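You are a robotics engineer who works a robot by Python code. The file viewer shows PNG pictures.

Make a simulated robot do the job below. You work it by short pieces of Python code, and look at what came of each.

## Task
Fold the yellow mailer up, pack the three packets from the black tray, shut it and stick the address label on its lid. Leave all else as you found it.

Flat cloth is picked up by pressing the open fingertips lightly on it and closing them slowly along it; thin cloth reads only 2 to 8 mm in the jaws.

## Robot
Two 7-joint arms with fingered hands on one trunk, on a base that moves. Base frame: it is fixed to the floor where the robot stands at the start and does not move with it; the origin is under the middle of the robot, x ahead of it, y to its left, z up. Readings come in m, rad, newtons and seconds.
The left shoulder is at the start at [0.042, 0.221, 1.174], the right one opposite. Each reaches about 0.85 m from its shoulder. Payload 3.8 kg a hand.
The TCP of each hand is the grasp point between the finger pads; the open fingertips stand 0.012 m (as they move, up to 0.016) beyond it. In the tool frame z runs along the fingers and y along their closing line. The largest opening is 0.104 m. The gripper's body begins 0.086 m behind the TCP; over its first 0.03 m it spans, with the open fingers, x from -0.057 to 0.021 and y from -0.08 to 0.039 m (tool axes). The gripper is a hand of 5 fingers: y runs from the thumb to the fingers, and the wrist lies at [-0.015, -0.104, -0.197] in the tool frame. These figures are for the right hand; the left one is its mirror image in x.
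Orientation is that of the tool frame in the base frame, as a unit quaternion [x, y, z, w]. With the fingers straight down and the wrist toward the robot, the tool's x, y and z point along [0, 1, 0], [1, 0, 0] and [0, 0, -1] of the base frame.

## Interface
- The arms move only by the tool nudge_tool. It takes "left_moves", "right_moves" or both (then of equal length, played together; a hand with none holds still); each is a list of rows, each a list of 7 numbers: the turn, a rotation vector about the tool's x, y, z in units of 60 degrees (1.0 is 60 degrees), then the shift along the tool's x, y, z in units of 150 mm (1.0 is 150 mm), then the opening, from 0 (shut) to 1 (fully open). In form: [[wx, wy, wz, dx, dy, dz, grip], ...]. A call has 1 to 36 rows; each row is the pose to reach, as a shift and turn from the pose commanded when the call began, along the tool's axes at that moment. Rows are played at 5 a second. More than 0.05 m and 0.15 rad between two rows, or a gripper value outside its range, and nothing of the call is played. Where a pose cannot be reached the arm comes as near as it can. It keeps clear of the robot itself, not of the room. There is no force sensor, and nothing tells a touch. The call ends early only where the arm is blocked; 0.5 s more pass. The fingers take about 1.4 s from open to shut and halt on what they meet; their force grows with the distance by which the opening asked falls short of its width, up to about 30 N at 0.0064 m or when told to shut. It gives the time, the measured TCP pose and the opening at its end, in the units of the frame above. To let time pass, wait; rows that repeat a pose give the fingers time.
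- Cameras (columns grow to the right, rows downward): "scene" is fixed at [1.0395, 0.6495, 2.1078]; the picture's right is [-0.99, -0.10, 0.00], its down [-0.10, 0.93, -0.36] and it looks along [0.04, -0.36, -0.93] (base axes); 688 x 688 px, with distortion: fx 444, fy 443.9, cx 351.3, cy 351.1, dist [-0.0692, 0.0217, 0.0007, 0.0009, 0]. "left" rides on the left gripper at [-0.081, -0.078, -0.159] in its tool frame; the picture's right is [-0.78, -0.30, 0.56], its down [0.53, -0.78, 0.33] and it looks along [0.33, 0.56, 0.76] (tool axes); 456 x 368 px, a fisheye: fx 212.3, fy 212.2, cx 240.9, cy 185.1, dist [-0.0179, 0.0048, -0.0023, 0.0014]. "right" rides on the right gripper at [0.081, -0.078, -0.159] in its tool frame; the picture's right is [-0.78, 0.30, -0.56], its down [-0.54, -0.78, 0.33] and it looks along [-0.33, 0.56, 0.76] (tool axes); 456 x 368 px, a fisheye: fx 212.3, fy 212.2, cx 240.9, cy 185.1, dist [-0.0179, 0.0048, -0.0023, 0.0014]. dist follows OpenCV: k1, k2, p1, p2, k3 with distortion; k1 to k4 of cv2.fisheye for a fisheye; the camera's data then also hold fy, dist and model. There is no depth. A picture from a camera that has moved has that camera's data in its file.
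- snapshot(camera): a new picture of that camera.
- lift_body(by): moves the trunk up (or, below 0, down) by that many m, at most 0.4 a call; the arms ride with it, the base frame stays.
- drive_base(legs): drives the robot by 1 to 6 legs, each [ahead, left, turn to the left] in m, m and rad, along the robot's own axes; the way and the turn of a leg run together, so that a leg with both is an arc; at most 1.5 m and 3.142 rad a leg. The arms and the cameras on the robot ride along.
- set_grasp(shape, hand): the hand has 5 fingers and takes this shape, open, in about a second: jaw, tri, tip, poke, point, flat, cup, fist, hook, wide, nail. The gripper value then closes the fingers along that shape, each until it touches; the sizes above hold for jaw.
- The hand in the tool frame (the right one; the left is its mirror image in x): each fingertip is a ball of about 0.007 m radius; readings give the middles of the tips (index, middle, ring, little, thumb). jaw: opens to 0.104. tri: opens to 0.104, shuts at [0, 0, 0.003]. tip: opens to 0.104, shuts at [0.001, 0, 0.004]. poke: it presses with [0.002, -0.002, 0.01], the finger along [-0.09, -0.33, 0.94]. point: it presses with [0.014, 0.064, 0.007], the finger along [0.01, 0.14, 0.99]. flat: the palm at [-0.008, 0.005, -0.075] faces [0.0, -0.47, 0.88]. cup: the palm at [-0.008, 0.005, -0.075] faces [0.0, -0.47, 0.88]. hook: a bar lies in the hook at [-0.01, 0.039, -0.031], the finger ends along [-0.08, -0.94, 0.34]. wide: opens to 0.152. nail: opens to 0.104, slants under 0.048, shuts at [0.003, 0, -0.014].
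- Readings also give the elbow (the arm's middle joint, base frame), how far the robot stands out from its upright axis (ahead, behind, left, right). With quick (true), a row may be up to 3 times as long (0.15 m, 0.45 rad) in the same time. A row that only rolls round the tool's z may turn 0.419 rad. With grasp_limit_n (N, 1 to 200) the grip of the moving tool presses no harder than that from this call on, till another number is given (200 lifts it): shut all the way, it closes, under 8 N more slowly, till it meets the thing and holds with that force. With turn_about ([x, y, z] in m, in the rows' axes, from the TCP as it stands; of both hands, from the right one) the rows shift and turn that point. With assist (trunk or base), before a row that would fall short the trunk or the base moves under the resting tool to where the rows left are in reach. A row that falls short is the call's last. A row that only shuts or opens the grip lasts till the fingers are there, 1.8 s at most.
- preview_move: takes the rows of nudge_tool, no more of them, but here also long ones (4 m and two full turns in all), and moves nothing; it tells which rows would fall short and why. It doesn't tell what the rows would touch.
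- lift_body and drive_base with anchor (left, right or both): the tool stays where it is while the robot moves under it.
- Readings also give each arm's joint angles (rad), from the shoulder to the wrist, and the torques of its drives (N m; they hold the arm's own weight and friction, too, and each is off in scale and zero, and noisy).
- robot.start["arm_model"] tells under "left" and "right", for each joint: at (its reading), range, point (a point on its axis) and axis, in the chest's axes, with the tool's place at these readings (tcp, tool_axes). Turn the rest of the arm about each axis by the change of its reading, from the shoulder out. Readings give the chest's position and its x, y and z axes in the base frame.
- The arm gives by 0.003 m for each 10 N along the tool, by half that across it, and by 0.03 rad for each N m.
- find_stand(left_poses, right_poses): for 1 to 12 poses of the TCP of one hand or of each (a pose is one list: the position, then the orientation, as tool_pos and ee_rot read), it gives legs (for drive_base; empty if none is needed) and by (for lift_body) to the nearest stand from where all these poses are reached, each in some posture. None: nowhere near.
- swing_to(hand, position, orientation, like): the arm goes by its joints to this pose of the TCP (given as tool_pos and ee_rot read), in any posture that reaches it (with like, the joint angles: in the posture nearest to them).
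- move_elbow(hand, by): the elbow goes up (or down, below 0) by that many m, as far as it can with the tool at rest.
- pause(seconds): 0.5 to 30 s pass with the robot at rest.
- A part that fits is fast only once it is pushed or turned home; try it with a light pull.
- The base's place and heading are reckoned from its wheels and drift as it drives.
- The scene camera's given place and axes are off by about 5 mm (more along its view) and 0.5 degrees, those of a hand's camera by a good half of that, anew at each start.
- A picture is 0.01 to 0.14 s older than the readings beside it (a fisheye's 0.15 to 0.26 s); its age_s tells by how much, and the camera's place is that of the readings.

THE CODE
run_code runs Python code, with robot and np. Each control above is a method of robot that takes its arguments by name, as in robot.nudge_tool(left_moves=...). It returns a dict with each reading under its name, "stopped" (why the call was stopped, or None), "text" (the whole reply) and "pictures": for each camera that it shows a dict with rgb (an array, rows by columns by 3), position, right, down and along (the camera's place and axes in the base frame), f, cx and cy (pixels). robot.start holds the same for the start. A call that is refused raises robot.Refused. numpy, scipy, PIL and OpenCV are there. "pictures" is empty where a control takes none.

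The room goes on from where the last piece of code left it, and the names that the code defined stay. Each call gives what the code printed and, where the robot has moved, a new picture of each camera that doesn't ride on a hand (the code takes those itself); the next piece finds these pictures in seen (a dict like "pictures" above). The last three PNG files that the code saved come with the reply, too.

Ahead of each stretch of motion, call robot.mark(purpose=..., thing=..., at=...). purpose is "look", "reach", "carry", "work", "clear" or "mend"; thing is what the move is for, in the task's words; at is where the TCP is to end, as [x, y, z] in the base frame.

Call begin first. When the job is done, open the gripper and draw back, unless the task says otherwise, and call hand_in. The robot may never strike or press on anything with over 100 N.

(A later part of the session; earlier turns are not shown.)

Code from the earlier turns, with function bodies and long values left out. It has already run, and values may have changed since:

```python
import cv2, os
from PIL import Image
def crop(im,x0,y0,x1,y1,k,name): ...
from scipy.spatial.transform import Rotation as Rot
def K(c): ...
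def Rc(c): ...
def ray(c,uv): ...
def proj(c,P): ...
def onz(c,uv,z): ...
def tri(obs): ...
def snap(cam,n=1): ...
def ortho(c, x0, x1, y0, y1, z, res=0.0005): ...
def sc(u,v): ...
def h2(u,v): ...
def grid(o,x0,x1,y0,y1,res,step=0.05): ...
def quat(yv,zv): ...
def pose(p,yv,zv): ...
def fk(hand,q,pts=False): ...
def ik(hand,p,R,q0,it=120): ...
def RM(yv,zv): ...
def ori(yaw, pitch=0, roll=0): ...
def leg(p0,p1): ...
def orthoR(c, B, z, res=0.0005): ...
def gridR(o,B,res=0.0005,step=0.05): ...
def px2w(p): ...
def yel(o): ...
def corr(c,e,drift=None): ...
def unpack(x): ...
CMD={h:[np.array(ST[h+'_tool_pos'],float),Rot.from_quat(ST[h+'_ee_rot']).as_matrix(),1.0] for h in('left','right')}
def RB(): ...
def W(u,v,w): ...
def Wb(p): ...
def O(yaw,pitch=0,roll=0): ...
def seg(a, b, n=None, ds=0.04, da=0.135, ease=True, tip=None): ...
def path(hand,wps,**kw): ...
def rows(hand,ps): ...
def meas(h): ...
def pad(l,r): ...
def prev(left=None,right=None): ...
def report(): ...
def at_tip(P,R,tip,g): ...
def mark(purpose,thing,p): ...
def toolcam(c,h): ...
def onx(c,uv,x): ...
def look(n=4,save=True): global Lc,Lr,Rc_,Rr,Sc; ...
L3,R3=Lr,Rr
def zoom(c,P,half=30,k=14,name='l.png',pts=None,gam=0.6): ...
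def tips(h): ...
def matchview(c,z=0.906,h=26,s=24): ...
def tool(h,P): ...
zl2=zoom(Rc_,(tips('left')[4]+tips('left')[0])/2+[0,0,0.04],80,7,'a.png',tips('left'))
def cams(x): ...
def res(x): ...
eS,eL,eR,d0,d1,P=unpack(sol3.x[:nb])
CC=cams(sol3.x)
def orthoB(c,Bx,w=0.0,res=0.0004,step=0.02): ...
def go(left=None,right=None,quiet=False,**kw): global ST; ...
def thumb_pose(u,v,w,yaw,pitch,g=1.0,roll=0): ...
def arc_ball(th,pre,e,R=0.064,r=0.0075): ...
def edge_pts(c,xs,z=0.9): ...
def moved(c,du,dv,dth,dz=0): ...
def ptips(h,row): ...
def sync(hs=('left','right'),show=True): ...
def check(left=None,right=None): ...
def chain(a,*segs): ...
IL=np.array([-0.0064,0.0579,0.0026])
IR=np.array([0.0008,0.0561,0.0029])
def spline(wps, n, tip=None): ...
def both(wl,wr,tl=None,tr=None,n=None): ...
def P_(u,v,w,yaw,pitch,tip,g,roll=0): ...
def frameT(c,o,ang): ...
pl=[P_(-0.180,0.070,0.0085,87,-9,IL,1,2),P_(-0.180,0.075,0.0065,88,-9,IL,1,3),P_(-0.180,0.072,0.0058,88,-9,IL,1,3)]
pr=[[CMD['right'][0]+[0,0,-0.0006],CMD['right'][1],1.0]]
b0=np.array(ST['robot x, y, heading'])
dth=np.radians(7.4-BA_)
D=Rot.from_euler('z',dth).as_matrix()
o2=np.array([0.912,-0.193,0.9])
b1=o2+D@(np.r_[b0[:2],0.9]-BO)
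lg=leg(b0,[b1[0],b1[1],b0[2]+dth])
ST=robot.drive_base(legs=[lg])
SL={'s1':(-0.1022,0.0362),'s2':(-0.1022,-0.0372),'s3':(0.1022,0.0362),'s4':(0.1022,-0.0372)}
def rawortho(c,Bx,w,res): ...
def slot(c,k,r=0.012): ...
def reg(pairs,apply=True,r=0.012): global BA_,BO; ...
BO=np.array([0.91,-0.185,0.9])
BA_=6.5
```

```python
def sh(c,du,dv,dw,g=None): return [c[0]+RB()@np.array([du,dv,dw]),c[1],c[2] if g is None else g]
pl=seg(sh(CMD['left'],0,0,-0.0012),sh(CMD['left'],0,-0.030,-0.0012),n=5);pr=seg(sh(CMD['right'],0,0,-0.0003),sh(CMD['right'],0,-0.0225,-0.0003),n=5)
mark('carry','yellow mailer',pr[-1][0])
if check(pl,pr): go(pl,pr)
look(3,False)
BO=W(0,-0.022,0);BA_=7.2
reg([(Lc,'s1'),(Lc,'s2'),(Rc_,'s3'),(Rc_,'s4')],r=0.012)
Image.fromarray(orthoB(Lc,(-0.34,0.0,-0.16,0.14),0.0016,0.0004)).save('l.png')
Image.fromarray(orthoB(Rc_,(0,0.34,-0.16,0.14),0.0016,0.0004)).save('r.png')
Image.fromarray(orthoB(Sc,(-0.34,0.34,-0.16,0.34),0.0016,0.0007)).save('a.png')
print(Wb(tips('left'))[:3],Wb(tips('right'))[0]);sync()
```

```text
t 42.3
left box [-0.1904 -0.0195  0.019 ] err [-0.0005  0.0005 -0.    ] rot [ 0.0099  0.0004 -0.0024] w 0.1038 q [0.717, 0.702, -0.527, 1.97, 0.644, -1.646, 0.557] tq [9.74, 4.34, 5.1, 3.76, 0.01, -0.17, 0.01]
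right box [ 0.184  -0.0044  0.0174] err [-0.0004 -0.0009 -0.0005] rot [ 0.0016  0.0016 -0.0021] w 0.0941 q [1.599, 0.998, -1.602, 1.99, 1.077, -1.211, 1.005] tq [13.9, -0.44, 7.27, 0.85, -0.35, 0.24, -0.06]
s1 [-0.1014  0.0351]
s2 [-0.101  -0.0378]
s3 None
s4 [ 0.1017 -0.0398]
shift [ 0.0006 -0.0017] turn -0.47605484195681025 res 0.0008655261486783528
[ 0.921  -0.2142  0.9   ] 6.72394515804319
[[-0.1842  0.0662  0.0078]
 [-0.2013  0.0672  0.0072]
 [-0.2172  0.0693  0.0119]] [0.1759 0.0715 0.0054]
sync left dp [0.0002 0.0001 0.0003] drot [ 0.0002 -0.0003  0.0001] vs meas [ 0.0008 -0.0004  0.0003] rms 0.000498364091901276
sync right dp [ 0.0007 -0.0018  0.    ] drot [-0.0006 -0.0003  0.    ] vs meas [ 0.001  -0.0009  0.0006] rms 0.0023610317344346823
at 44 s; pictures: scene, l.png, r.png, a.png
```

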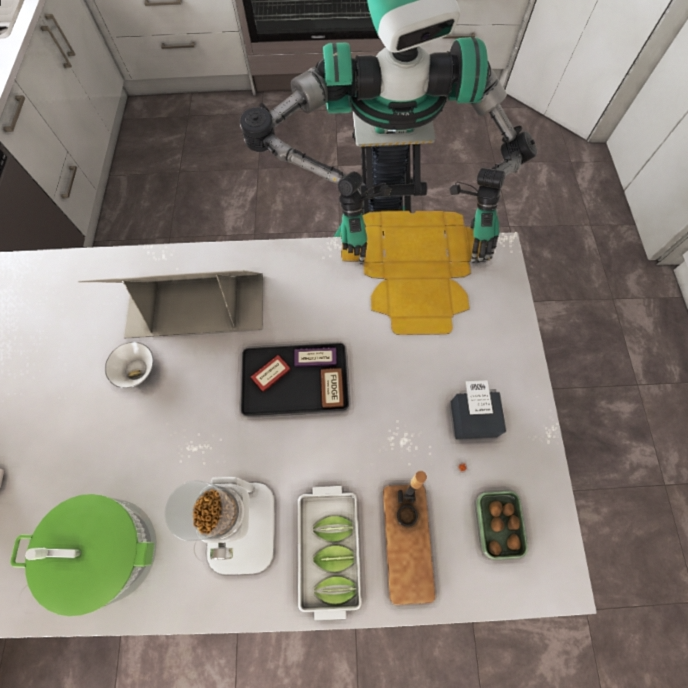

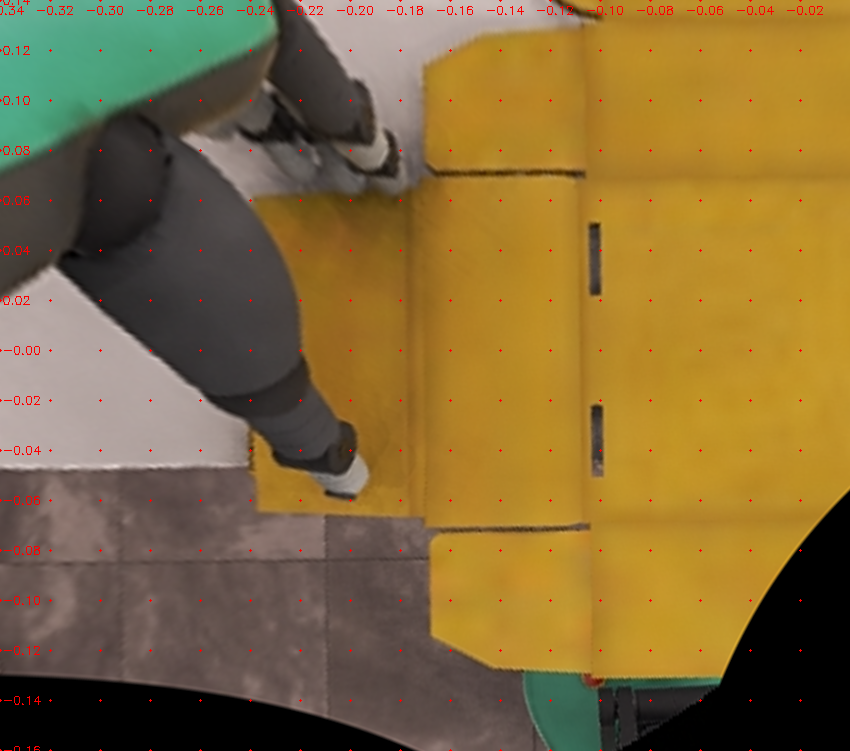

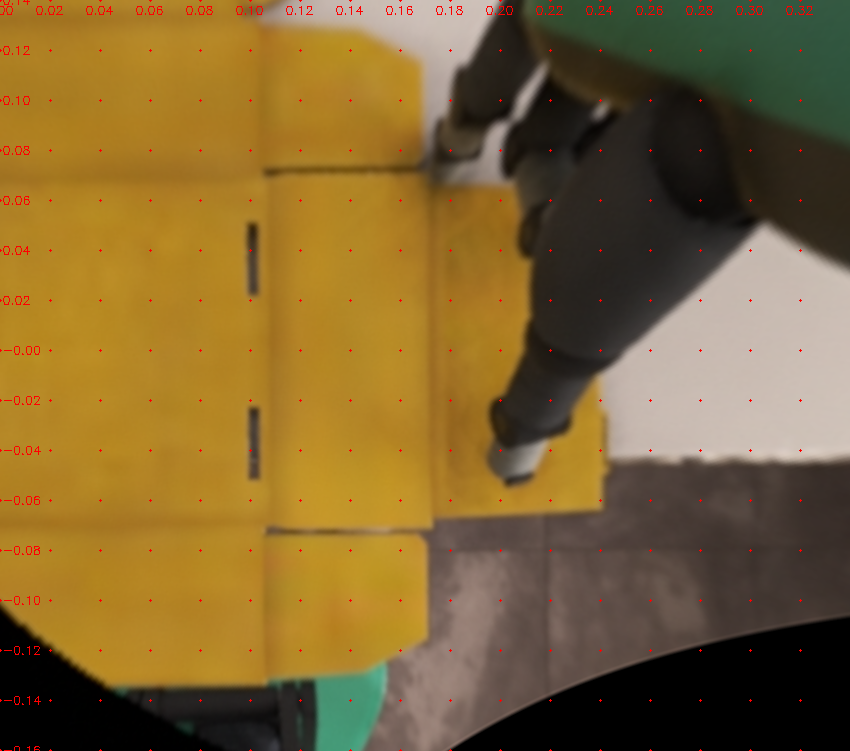

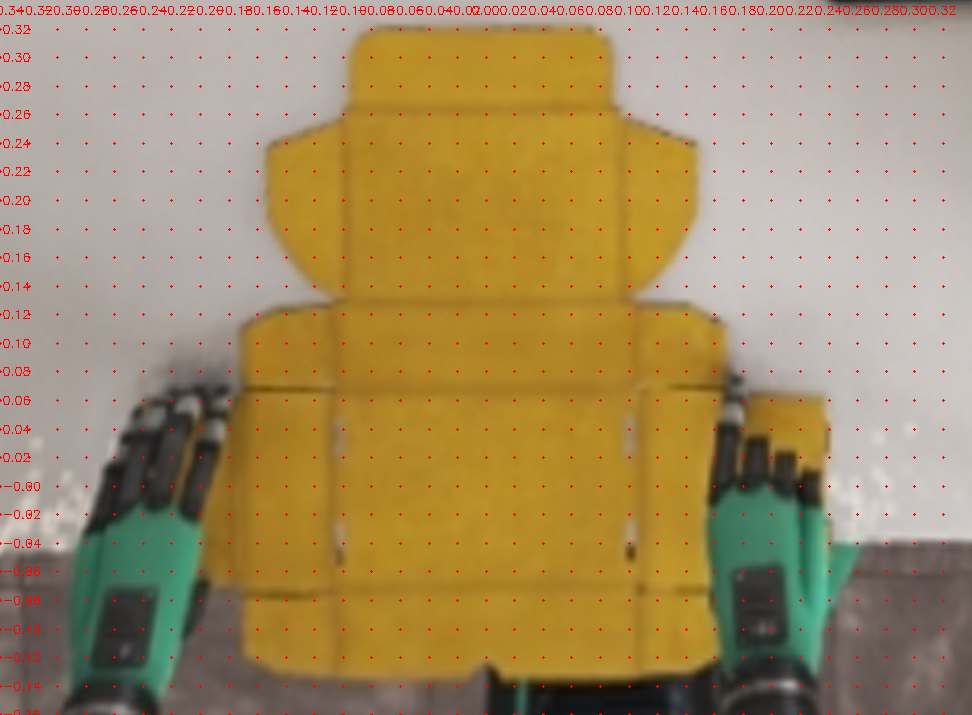

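```python
# tool pose of the left hand when L3/R3 were taken
camT=toolcam(Lr,'left');Rm_=Rc(camT);pm_=camT['position']
RL3=Rc(L3)@Rm_.T;pL3=L3['position']-RL3@pm_
c=dict(CC['R3']);c['position']=RL3.T@(c['position']-pL3)
for k in('right','down','along'): c[k]=RL3.T@c[k]
for nm,uv,x in[('iMCP',(845,450),-0.018),('iPIP',(750,712),-0.016),('iDIP',(708,843),-0.013),('itip',(688,910),-0.006),('tCMC',(640,200),-0.005),('tMCP',(400,360),-0.01),('tIP',(252,472),-0.008),('ttip',(192,548),0.0),('palm',(740,400),-0.02),('dors',(880,280),-0.01),('dors2',(760,20),-0.01),('palm2',(545,30),-0.01),('mPIP',(858,728),0.006),('mDIP',(775,850),0.004)]:
    print(nm,onx(c,[zl2(*uv)],x)[0])
print(robot.nudge_tool.__doc__)
```

```text
iMCP [-0.018   0.0287 -0.081 ]
iPIP [-0.016   0.0445 -0.036 ]
iDIP [-0.013   0.0534 -0.0116]
itip [-0.006   0.0592  0.0038]
tCMC [-0.005  -0.0255 -0.0945]
tMCP [-0.01   -0.0415 -0.0497]
tIP [-0.008  -0.0542 -0.0181]
ttip [ 0.     -0.0594  0.0032]
palm [-0.02    0.0107 -0.0775]
dors [-0.01    0.0148 -0.1067]
dors2 [-0.01   -0.0291 -0.131 ]
palm2 [-0.01   -0.0566 -0.1102]
mPIP [ 0.006   0.0634 -0.0404]
mDIP [ 0.004   0.0661 -0.0124]
None
at 44 s; pictures: none, as the robot has not moved
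```

```python
from matplotlib.path import Path as MPath
def Hh(p,ax,deg):
    R=Rot.from_rotvec(np.array(ax,float)*np.radians(deg)).as_matrix();M=np.eye(4);M[:3,:3]=R;p=np.array([p[0],p[1],0.0008]);M[:3,3]=p-R@p;return M
def rect(a,b,c,d): return [(a,c),(b,c),(b,d),(a,d)]
EAR=[(0.1055,0.0715),(0.166,0.0725),(0.169,0.0765),(0.169,0.1135),(0.145,0.127),(0.1055,0.130)]
DUST=[(0.098,0.132),(0.108,0.134),(0.125,0.147),(0.14,0.166),(0.151,0.192),(0.151,0.240),(0.098,0.257)]
TUCK=[(-0.092,0.265),(0.092,0.265),(0.092,0.302),(0.087,0.314),(0.074,0.32),(-0.074,0.32),(-0.087,0.314),(-0.092,0.302)]
ANG=dict(tilt=0,front=0,back=0,lid=0,tuck=0,efR=0,efL=0,ebR=0,ebL=0,dR=0,dL=0,oR=0,oL=0,iR=0,iL=0)
def panels(**kw):
    A=dict(ANG);A.update(kw);T0=Hh((0,-0.045),(1,0,0),A['tilt']);out={}
    out['base']=(T0,rect(-.108,.108,-.069,.068))
    Tf=T0@Hh((0,-.069),(-1,0,0),A['front']);out['front']=(Tf,rect(-.1055,.1055,-.133,-.069))
    Tb=T0@Hh((0,.068),(1,0,0),A['back']);out['back']=(Tb,rect(-.1055,.1055,.068,.131))
    Tl=Tb@Hh((0,.131),(1,0,0),A['lid']);out['lid']=(Tl,rect(-.098,.098,.131,.265))
    out['tuck']=(Tl@Hh((0,.265),(1,0,0),A['tuck']),TUCK)
    for s,n in((1,'R'),(-1,'L')):
        ax=(0,-s,0)
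        out['ef'+n]=(Tf@Hh((s*.1055,0),ax,A['ef'+n]),[(s*a,-b-0.001) for a,b in EAR])
        out['eb'+n]=(Tb@Hh((s*.1055,0),ax,A['eb'+n]),[(s*a,b) for a,b in EAR])
        out['d'+n]=(Tl@Hh((s*.098,0),ax,A['d'+n]),[(s*a,b) for a,b in DUST])
        To=T0@Hh((s*.108,0),ax,A['o'+n]);out['o'+n]=(To,rect(s*.108,s*.171,-.0695,.0685))
        Ts=To@Hh((s*.171,0),ax,A['i'+n]/2);out['s'+n]=(Ts,rect(s*.171,s*.178,-.067,.066))
        out['i'+n]=(Ts@Hh((s*.178,0),ax,A['i'+n]/2),[(s*.178,-.067),(s*.241,-.064),(s*.241,.063),(s*.178,.066)])
    return out
def pts3(T,poly): return np.c_[np.array(poly),np.full(len(poly),0.0008),np.ones(len(poly))]@T.T[:,:3]
def handpts(h,g,shape='jaw'):
    o=0.007+0.052*g;L=[]
    def limb(nm,ps,rs):
        for a,b,ra,rb in zip(ps,ps[1:],rs,rs[1:]):
            n=max(2,int(np.linalg.norm(np.array(a)-b)/0.005)+1)
            for t in np.linspace(0,1,n): L.append((nm,np.array(a)*(1-t)+np.array(b)*t,ra*(1-t)+rb*t))
    def swing(ps,tipy):
        ps=np.array(ps,float);d=ps[-1,1:]-ps[0,1:];n=np.array([tipy,ps[-1,2]])-ps[0,1:];z=(n[0]+1j*n[1])/(d[0]+1j*d[1])
        q=((ps[:,1]-ps[0,1])+1j*(ps[:,2]-ps[0,2]))*z;return np.c_[ps[:,0],ps[0,1]+q.real,ps[0,2]+q.imag]
    fr=[.0105,.009,.008,.0075]
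    limb('index',swing([(.010,.029,-.081),(.008,.0445,-.036),(.007,.053,-.012),(.006,.0585,.003)],o),fr)
    if shape=='jaw':
        limb('middle',swing([(-.010,.036,-.086),(-.012,.0634,-.040),(-.011,.064,-.0124),(-.011,.059,.004)],o),fr)
        limb('ring',swing([(-.030,.031,-.086),(-.029,.058,-.042),(-.028,.061,-.016),(-.028,.06,0)],o+.001),fr)
        limb('little',swing([(-.047,.022,-.087),(-.045,.046,-.055),(-.044,.054,-.035),(-.043,.057,-.019)],o),fr)
    else:
        for nm,x,dz in(('middle',-.01,0),('ring',-.028,-.007),('little',-.042,-.014)):
            limb(nm,[(x,.034,-.086),(x,.032,-.036+dz),(x,.004,-.03+dz),(x,-.004,-.047+dz)],fr)
    limb('thumb',swing([(.005,-.0255,-.0945),(.002,-.0415,-.05),(0,-.054,-.018),(0,-.0594,.003)],-o-.0005),[.017,.012,.009,.0075])
    for x in(.008,-.008,-.025,-.042): limb('palm',[(x,-.035,-.115),(x,.02,-.09)],[.017,.015])
    limb('cuff',[(-.015,-.056,-.135),(-.015,-.104,-.197)],[.036,.045])
    limb('cam',[(.081,-.078,-.159),(.085,-.088,-.175)],[.02,.022]);limb('cam',[(.085,-.088,-.175),(.02,-.08,-.165)],[.008,.008])
    m=np.array([-1,1,1]) if h=='left' else np.ones(3)
    return np.array([l[0] for l in L]),np.array([l[1]*m for l in L]),np.array([l[2] for l in L])
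def polydist(q,poly):
    poly=np.array(poly);ins=MPath(poly).contains_points(q[:,:2]);d=np.full(len(q),9.)
    for a,b in zip(poly,np.roll(poly,-1,0)):
        t=np.clip((q[:,:2]-a)@(b-a)/((b-a)@(b-a)),0,1);d=np.minimum(d,np.linalg.norm(q[:,:2]-a-t[:,None]*(b-a),axis=1))
    return np.hypot(np.where(ins,0,d),q[:,2]-0.0008)
TEDGE=-0.045
def clear(h,c,shape='jaw',lim=0.008,**kw):
    nm,P,r=handpts(h,c[2],shape);Q=Wb(c[0]+P@c[1].T);out=[]
    for k,(T,poly) in panels(**kw).items():
        q=(Q-T[:3,3])@T[:3,:3];d=polydist(q,poly)-r-0.0008
        for n in np.unique(nm):
            i=np.where(nm==n)[0];j=i[np.argmin(d[i])]
            if d[j]<lim: out.append('%s-%s%s %.0f'%(n,k,'(in)' if q[j,2]>0.0008 else '(out)',d[j]*1000))
    d=np.where(Q[:,1]>TEDGE,Q[:,2],np.hypot(np.maximum(Q[:,2],0),TEDGE-Q[:,1]))-r
    if d.min()<lim: out.append('%s-table %.0f'%(nm[d.argmin()],d.min()*1000))
    return out
def hands_gap(cl,cr,sl='jaw',sr='jaw'):
    n1,P1,r1=handpts('left',cl[2],sl);n2,P2,r2=handpts('right',cr[2],sr)
    D=np.linalg.norm((cl[0]+P1@cl[1].T)[:,None]-(cr[0]+P2@cr[1].T)[None],axis=2)-r1[:,None]-r2[None];i,j=np.unravel_index(D.argmin(),D.shape);return '%s-%s %.0f'%(n1[i],n2[j],D.min()*1000)
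def overlay(c,name,k=2.4,crop_=None,gam=0.8,**kw):
    x0,y0,x1,y1=crop_ or (0,0,c['rgb'].shape[1],c['rgb'].shape[0])
    o=cv2.resize(c['rgb'][y0:y1,x0:x1],None,fx=k,fy=k,interpolation=cv2.INTER_CUBIC);o=(255*(o/255.)**gam).astype(np.uint8)
    for n,(T,poly) in panels(**kw).items():
        Q=pts3(T,poly);Q=np.concatenate([np.linspace(a,b,9)[:-1] for a,b in zip(Q,np.roll(Q,-1,0))]);Pw=BO+Q@RB().T
        uv=(proj(c,Pw)-[x0,y0]+.5)*k-.5
        cv2.polylines(o,[np.round(uv*8).astype(np.int32)],True,(0,60,255),1,cv2.LINE_AA,3)
    Image.fromarray(o).save(name)
def rotu(c,deg,piv):
    D=Rot.from_rotvec(RB()[:,0]*np.radians(deg)).as_matrix();return [piv+D@(c[0]-piv),D@c[1],c[2]]
def backpose(th,rho,u=-0.085,off=0.0085,roll=-68,pitch=-24,follow=0):
    t=np.radians(th);v=0.068+rho*np.cos(t)+off*np.sin(t);w=rho*np.sin(t)-off*np.cos(t)
    return rotu(P_(u,v,w,90,pitch,IL,1,roll),follow,W(u,v,w))
cin=P_(-0.088,0.165,0.052,90,-24,IL,1,-68);cout=P_(-0.165,0.165,0.05,90,-20,IL,1,-62)
print('out',clear('left',cout),clear('left',cout,tilt=10),clear('left',cout,tilt=20));print('in',clear('left',cin,tilt=20),clear('left',cin,back=38))
BP=[(40,0.111,0),(55,0.112,0),(70,0.113,0),(85,0.115,0),(100,0.115,10),(115,0.115,24)]
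hold_r=P_(0.055,-0.015,0.0075,105,-6,IR,1)
for th,rho,f in BP:
    c=backpose(th,rho,follow=f);print(th,clear('left',c,back=th),'R',clear('right',hold_r,'nail',back=th),hands_gap(c,hold_r,'jaw','nail'))
pl=spline([CMD['left'],sh(CMD['left'],-0.005,0.015,0.02),cout,cin]+[backpose(th,rho,follow=f) for th,rho,f in BP],34,IL)
print(check(pl,None))
```

```text
Traceback (most recent call last):
  File "code29", line 2, in <module>
    from matplotlib.path import Path as MPath
ModuleNotFoundError: No module named 'matplotlib'
at 44 s; pictures: none, as the robot has not moved
```

```python
def Hh(p,ax,deg):
    R=Rot.from_rotvec(np.array(ax,float)*np.radians(deg)).as_matrix();M=np.eye(4);M[:3,:3]=R;p=np.array([p[0],p[1],0.0008]);M[:3,3]=p-R@p;return M
def rect(a,b,c,d): return [(a,c),(b,c),(b,d),(a,d)]
EAR=[(0.1055,0.0715),(0.166,0.0725),(0.169,0.0765),(0.169,0.1135),(0.145,0.127),(0.1055,0.130)]
DUST=[(0.098,0.132),(0.108,0.134),(0.125,0.147),(0.14,0.166),(0.151,0.192),(0.151,0.240),(0.098,0.257)]
TUCK=[(-0.092,0.265),(0.092,0.265),(0.092,0.302),(0.087,0.314),(0.074,0.32),(-0.074,0.32),(-0.087,0.314),(-0.092,0.302)]
ANG=dict(tilt=0,front=0,back=0,lid=0,tuck=0,efR=0,efL=0,ebR=0,ebL=0,dR=0,dL=0,oR=0,oL=0,iR=0,iL=0)
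def panels(**kw):
    A=dict(ANG);A.update(kw);T0=Hh((0,-0.045),(1,0,0),A['tilt']);out={}
    out['base']=(T0,rect(-.108,.108,-.069,.068))
    Tf=T0@Hh((0,-.069),(-1,0,0),A['front']);out['front']=(Tf,rect(-.1055,.1055,-.133,-.069))
    Tb=T0@Hh((0,.068),(1,0,0),A['back']);out['back']=(Tb,rect(-.1055,.1055,.068,.131))
    Tl=Tb@Hh((0,.131),(1,0,0),A['lid']);out['lid']=(Tl,rect(-.098,.098,.131,.265))
    out['tuck']=(Tl@Hh((0,.265),(1,0,0),A['tuck']),TUCK)
    for s,n in((1,'R'),(-1,'L')):
        ax=(0,-s,0)
        out['ef'+n]=(Tf@Hh((s*.1055,0),ax,A['ef'+n]),[(s*a,-b-0.001) for a,b in EAR])
        out['eb'+n]=(Tb@Hh((s*.1055,0),ax,A['eb'+n]),[(s*a,b) for a,b in EAR])
        out['d'+n]=(Tl@Hh((s*.098,0),ax,A['d'+n]),[(s*a,b) for a,b in DUST])
        To=T0@Hh((s*.108,0),ax,A['o'+n]);out['o'+n]=(To,rect(s*.108,s*.171,-.0695,.0685))
        Ts=To@Hh((s*.171,0),ax,A['i'+n]/2);out['s'+n]=(Ts,rect(s*.171,s*.178,-.067,.066))
        out['i'+n]=(Ts@Hh((s*.178,0),ax,A['i'+n]/2),[(s*.178,-.067),(s*.241,-.064),(s*.241,.063),(s*.178,.066)])
    return out
def pts3(T,poly): return np.c_[np.array(poly),np.full(len(poly),0.0008),np.ones(len(poly))]@T.T[:,:3]
def handpts(h,g,shape='jaw'):
    o=0.007+0.052*g;L=[]
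    def limb(nm,ps,rs):
        for a,b,ra,rb in zip(ps,ps[1:],rs,rs[1:]):
            n=max(2,int(np.linalg.norm(np.array(a)-b)/0.005)+1)
            for t in np.linspace(0,1,n): L.append((nm,np.array(a)*(1-t)+np.array(b)*t,ra*(1-t)+rb*t))
    def swing(ps,tipy):
        ps=np.array(ps,float);d=ps[-1,1:]-ps[0,1:];n=np.array([tipy,ps[-1,2]])-ps[0,1:];z=(n[0]+1j*n[1])/(d[0]+1j*d[1])
        q=((ps[:,1]-ps[0,1])+1j*(ps[:,2]-ps[0,2]))*z;return np.c_[ps[:,0],ps[0,1]+q.real,ps[0,2]+q.imag]
    fr=[.0105,.009,.008,.0075]
    limb('index',swing([(.010,.029,-.081),(.008,.0445,-.036),(.007,.053,-.012),(.006,.0585,.003)],o),fr)
    if shape=='jaw':
        limb('middle',swing([(-.010,.036,-.086),(-.012,.0634,-.040),(-.011,.064,-.0124),(-.011,.059,.004)],o),fr)
        limb('ring',swing([(-.030,.031,-.086),(-.029,.058,-.042),(-.028,.061,-.016),(-.028,.06,0)],o+.001),fr)
        limb('little',swing([(-.047,.022,-.087),(-.045,.046,-.055),(-.044,.054,-.035),(-.043,.057,-.019)],o),fr)
    else:
        for nm,x,dz in(('middle',-.01,0),('ring',-.028,-.007),('little',-.042,-.014)):
            limb(nm,[(x,.034,-.086),(x,.032,-.036+dz),(x,.004,-.03+dz),(x,-.004,-.047+dz)],fr)
    limb('thumb',swing([(.005,-.0255,-.0945),(.002,-.0415,-.05),(0,-.054,-.018),(0,-.0594,.003)],-o-.0005),[.017,.012,.009,.0075])
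    for x in(.008,-.008,-.025,-.042): limb('palm',[(x,-.035,-.115),(x,.02,-.09)],[.017,.015])
    limb('cuff',[(-.015,-.056,-.135),(-.015,-.104,-.197)],[.036,.045])
    limb('cam',[(.081,-.078,-.159),(.085,-.088,-.175)],[.02,.022]);limb('cam',[(.085,-.088,-.175),(.02,-.08,-.165)],[.008,.008])
    m=np.array([-1,1,1]) if h=='left' else np.ones(3)
    return np.array([l[0] for l in L]),np.array([l[1]*m for l in L]),np.array([l[2] for l in L])
def polydist(q,poly):
    poly=np.array(poly);d=np.full(len(q),9.);cr=[]
    for a,b in zip(poly,np.roll(poly,-1,0)):
        t=np.clip((q[:,:2]-a)@(b-a)/((b-a)@(b-a)),0,1);d=np.minimum(d,np.linalg.norm(q[:,:2]-a-t[:,None]*(b-a),axis=1))
        cr.append((b[0]-a[0])*(q[:,1]-a[1])-(b[1]-a[1])*(q[:,0]-a[0]))
    cr=np.array(cr);ins=(cr>=0).all(0)|(cr<=0).all(0)
    return np.hypot(np.where(ins,0,d),q[:,2]-0.0008)
TEDGE=-0.045
def clear(h,c,shape='jaw',lim=0.008,**kw):
    nm,P,r=handpts(h,c[2],shape);Q=Wb(c[0]+P@c[1].T);out=[]
    for k,(T,poly) in panels(**kw).items():
        q=(Q-T[:3,3])@T[:3,:3];d=polydist(q,poly)-r-0.0008
        for n in np.unique(nm):
            i=np.where(nm==n)[0];j=i[np.argmin(d[i])]
            if d[j]<lim: out.append('%s-%s%s %.0f'%(n,k,'(in)' if q[j,2]>0.0008 else '(out)',d[j]*1000))
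    d=np.where(Q[:,1]>TEDGE,Q[:,2],np.hypot(np.maximum(Q[:,2],0),TEDGE-Q[:,1]))-r
    if d.min()<lim: out.append('%s-table %.0f'%(nm[d.argmin()],d.min()*1000))
    return out
def hands_gap(cl,cr,sl='jaw',sr='jaw'):
    n1,P1,r1=handpts('left',cl[2],sl);n2,P2,r2=handpts('right',cr[2],sr)
    D=np.linalg.norm((cl[0]+P1@cl[1].T)[:,None]-(cr[0]+P2@cr[1].T)[None],axis=2)-r1[:,None]-r2[None];i,j=np.unravel_index(D.argmin(),D.shape);return '%s-%s %.0f'%(n1[i],n2[j],D.min()*1000)
def overlay(c,name,k=2.4,crop_=None,gam=0.8,**kw):
    x0,y0,x1,y1=crop_ or (0,0,c['rgb'].shape[1],c['rgb'].shape[0])
    o=cv2.resize(c['rgb'][y0:y1,x0:x1],None,fx=k,fy=k,interpolation=cv2.INTER_CUBIC);o=(255*(o/255.)**gam).astype(np.uint8)
    for n,(T,poly) in panels(**kw).items():
        Q=pts3(T,poly);Q=np.concatenate([np.linspace(a,b,9)[:-1] for a,b in zip(Q,np.roll(Q,-1,0))]);Pw=BO+Q@RB().T
        uv=(proj(c,Pw)-[x0,y0]+.5)*k-.5
        cv2.polylines(o,[np.round(uv*8).astype(np.int32)],True,(0,60,255),1,cv2.LINE_AA,3)
    Image.fromarray(o).save(name)
def rotu(c,deg,piv):
    D=Rot.from_rotvec(RB()[:,0]*np.radians(deg)).as_matrix();return [piv+D@(c[0]-piv),D@c[1],c[2]]
def backpose(th,rho,u=-0.085,off=0.0085,roll=-68,pitch=-24,follow=0):
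    t=np.radians(th);v=0.068+rho*np.cos(t)+off*np.sin(t);w=rho*np.sin(t)-off*np.cos(t)
    return rotu(P_(u,v,w,90,pitch,IL,1,roll),follow,W(u,v,w))
cin=P_(-0.088,0.165,0.052,90,-24,IL,1,-68);cout=P_(-0.165,0.165,0.05,90,-20,IL,1,-62)
print('out',clear('left',cout),clear('left',cout,tilt=10),clear('left',cout,tilt=20));print('in',clear('left',cin,tilt=20),clear('left',cin,back=38))
BP=[(40,0.111,0),(55,0.112,0),(70,0.113,0),(85,0.115,0),(100,0.115,10),(115,0.115,24)]
hold_r=P_(0.055,-0.015,0.0075,105,-6,IR,1)
for th,rho,f in BP:
    c=backpose(th,rho,follow=f);print(th,clear('left',c,back=th),'R',clear('right',hold_r,'nail',back=th),hands_gap(c,hold_r,'jaw','nail'))
pl=spline([CMD['left'],sh(CMD['left'],-0.005,0.015,0.02),cout,cin]+[backpose(th,rho,follow=f) for th,rho,f in BP],34,IL)
print(check(pl,None))
d0=d0+np.array([0.0055,0.0018,-0.004]);Sc=corr(snap('scene',3),eS,d0)
overlay(Sc,'a.png',5,(320,190,520,350))
```

```text
out [] [] []
in ['index-dL(in) -10', 'little-table 6'] ['index-lid(out) 7', 'index-dL(out) -9', 'little-table 6']
40 ['index-lid(out) -3', 'index-dL(out) -10', 'middle-dL(out) 3'] R ['index-base(in) -2', 'index-table -0'] thumb-index 181
55 ['index-lid(out) -2', 'index-dL(in) -10'] R ['index-base(in) -2', 'index-table -0'] thumb-index 176
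70 ['index-lid(out) -0', 'middle-lid(out) 7', 'index-dL(out) -6'] R ['index-base(in) -2', 'index-table -0'] thumb-index 170
85 ['index-lid(out) 1', 'middle-lid(out) 2', 'ring-lid(out) 6', 'index-dL(out) 1', 'middle-dL(out) 5', 'ring-dL(out) 6'] R ['index-base(in) -2', 'index-table -0'] index-index 165
100 ['index-lid(out) 1', 'middle-lid(out) 0', 'ring-lid(out) 3', 'index-dL(out) 1', 'middle-dL(out) 4', 'ring-dL(out) 3'] R ['index-base(in) -2', 'index-table -0'] index-index 147
115 ['index-lid(out) 1', 'middle-lid(out) 0', 'ring-lid(out) 2', 'index-dL(out) 1', 'middle-dL(out) 3', 'ring-dL(out) 2'] R ['index-base(in) -2', 'index-table -0'] index-index 132
True
at 46 s; pictures: scene, a.png
```

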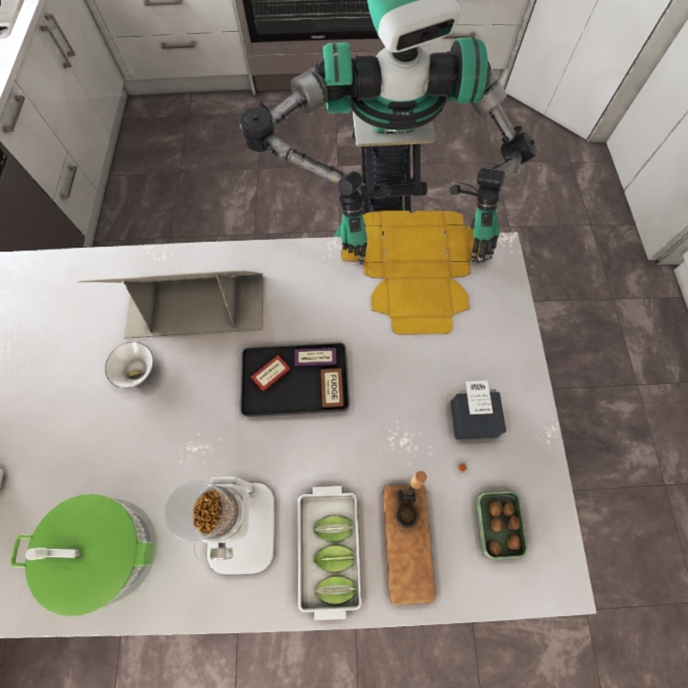

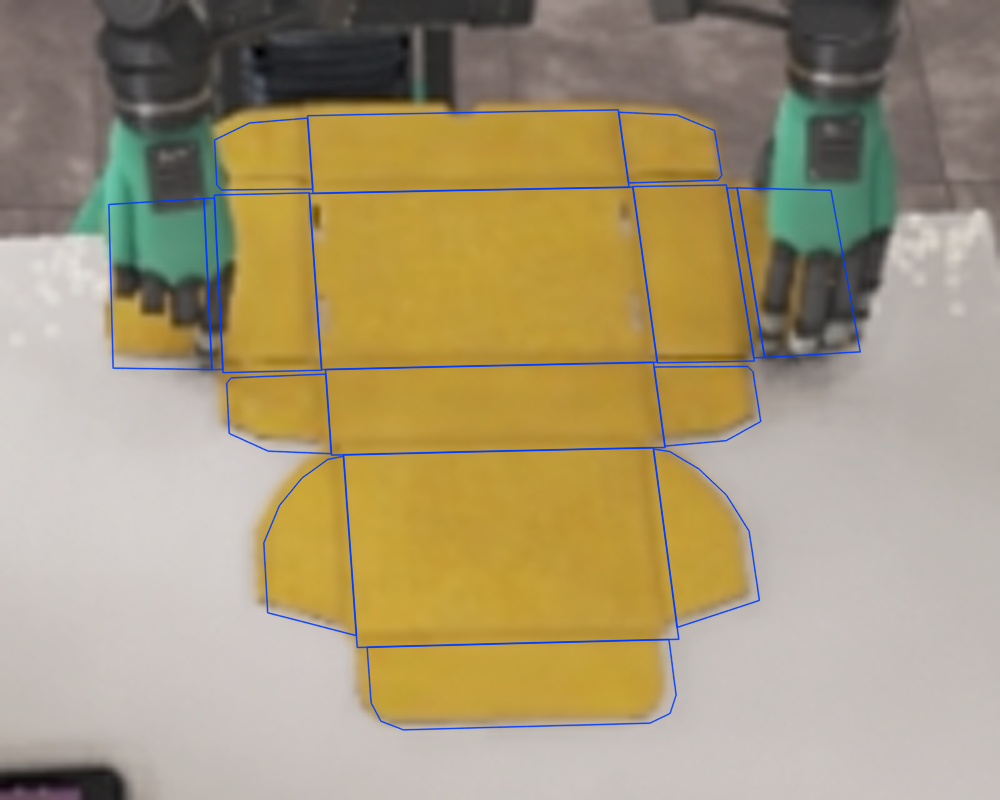

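```python
print(d0)
look(3,False)
reg([(Lc,'s1'),(Lc,'s2'),(Rc_,'s3'),(Rc_,'s4')],False)
Image.fromarray(orthoB(Sc,(-0.34,0.34,-0.16,0.34),0.0016,0.0007)).save('a.png')
overlay(Lc,'l.png');overlay(Rc_,'r.png')
```

```text
[ 0.0108  0.0008 -0.0135]
s1 [-0.1015  0.0285]
s2 [-0.1013 -0.0432]
s3 [0.1011 0.0246]
s4 [ 0.101  -0.0475]
shift [-0.0002 -0.0089] turn -1.0202873475290388 res 0.0016659472369664058
at 49 s; pictures: a.png, l.png, r.png
```

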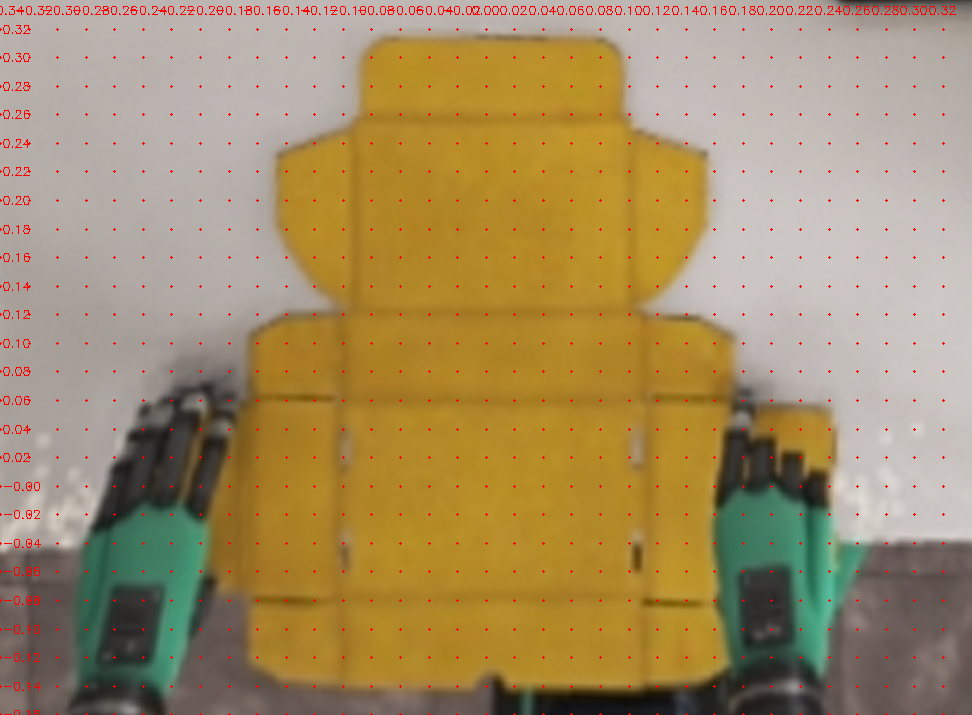

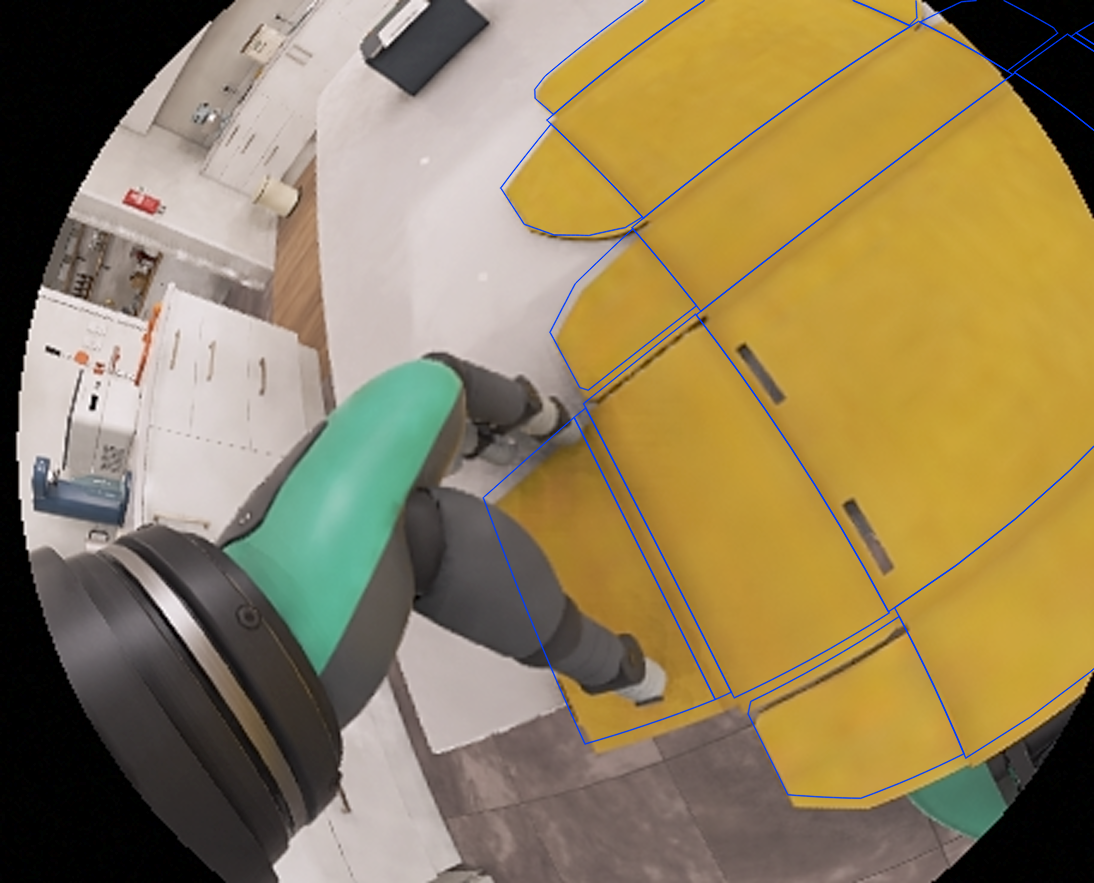

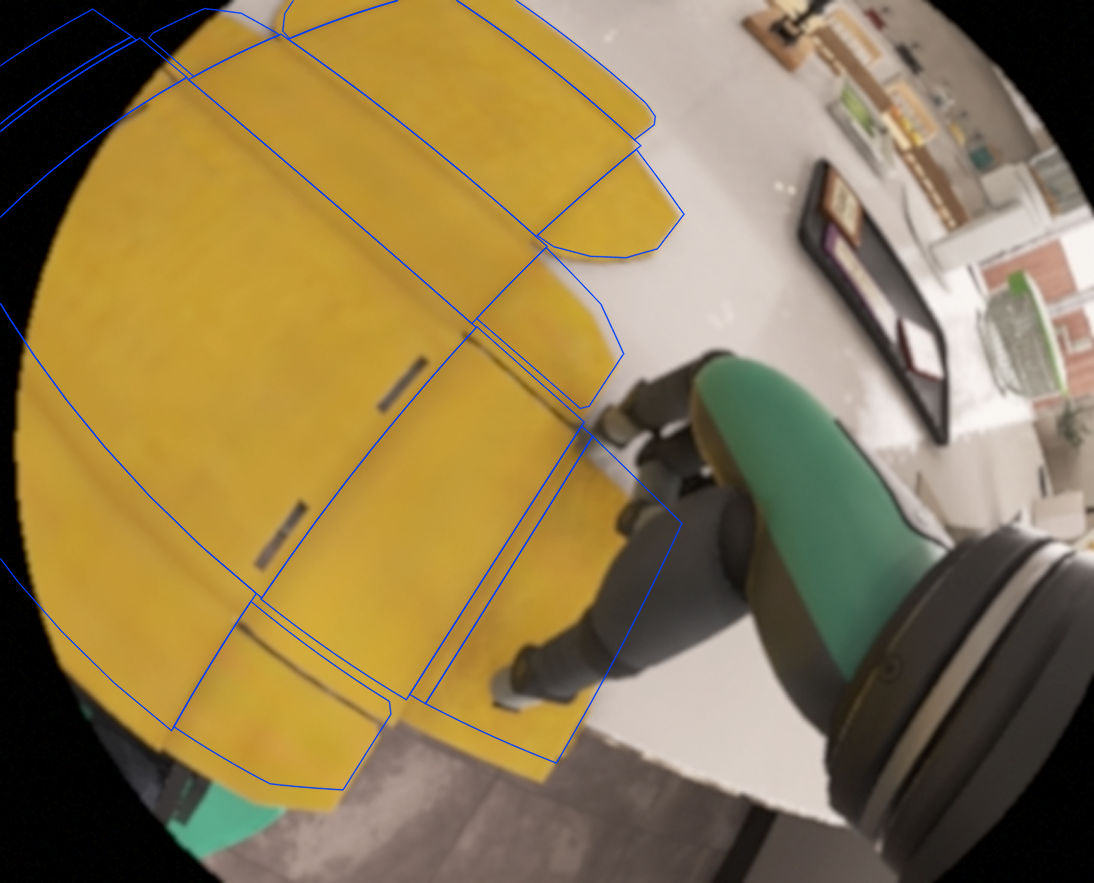

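```python
BO=W(0,-0.009,0);BA_=6.0
cout=P_(-0.172,0.165,0.05,90,-20,IL,1,-62)
wl=[sh(CMD['left'],-0.003,0.012,0.02),cout]
wr=[sh(CMD['right'],0.0,0.008,0.025),[W(0.06,-0.071,0.045),O(92,4),1.0]]
pl,pr=both(wl,wr,IL,None)
print(len(pl),[clear('left',c) for c in pl[1:4]],[clear('right',c,'nail') for c in pr[-2:]])
mark('reach','yellow mailer: back wall',pl[-1][0])
if check(pl,pr):
    go(pl,pr)
    ST=robot.set_grasp(shape='jaw',hand='right');sync()
look(3,False)
reg([(Lc,'s1'),(Lc,'s2'),(Lc,'s3'),(Rc_,'s1'),(Rc_,'s2'),(Rc_,'s3'),(Rc_,'s4')],False)
overlay(Lc,'l.png');overlay(Rc_,'r.png');overlay(Sc,'a.png',5,(320,190,520,350))
```

```text
11 [[], [], []] [[], []]
t 51.5
left box [-0.1937  0.1118  0.0546] err [ 0.001   0.0003 -0.0002] rot [-0.0021 -0.0015 -0.0006] w 0.1029 q [0.979, 0.396, -0.093, 0.848, 1.429, -1.574, 0.024] tq [15.47, 3.9, 3.15, 6.7, 1.0, 0.26, -0.08]
right box [ 0.0595 -0.0686  0.0438] err [-0.0005  0.0024 -0.0012] rot [ 0.0003 -0.0029  0.0005] w 0.0896 q [1.6, 0.681, -1.634, 2.321, 0.735, -1.607, 1.67] tq [12.4, -0.38, 6.43, 1.05, -0.84, -0.16, 0.01]
sync left dp [-0.0001  0.0001 -0.0001] drot [0.0001 0.0001 0.0001] vs meas [-0.0007  0.0003 -0.0007] rms 0.00044696605825032533
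sync right dp [-0.0016  0.0063  0.0009] drot [ 0.0006 -0.0002  0.0005] vs meas [-0.0005  0.0037  0.0016] rms 0.002217601621429868
s1 [-0.1028  0.0383]
s2 None
s3 None
s1 [-0.1035  0.0339]
s2 None
s3 None
s4 None
shift [-0.001  -0.0001] turn 0.0 res 0.0022122442093346906
at 53 s; pictures: scene, l.png, r.png, a.png
```

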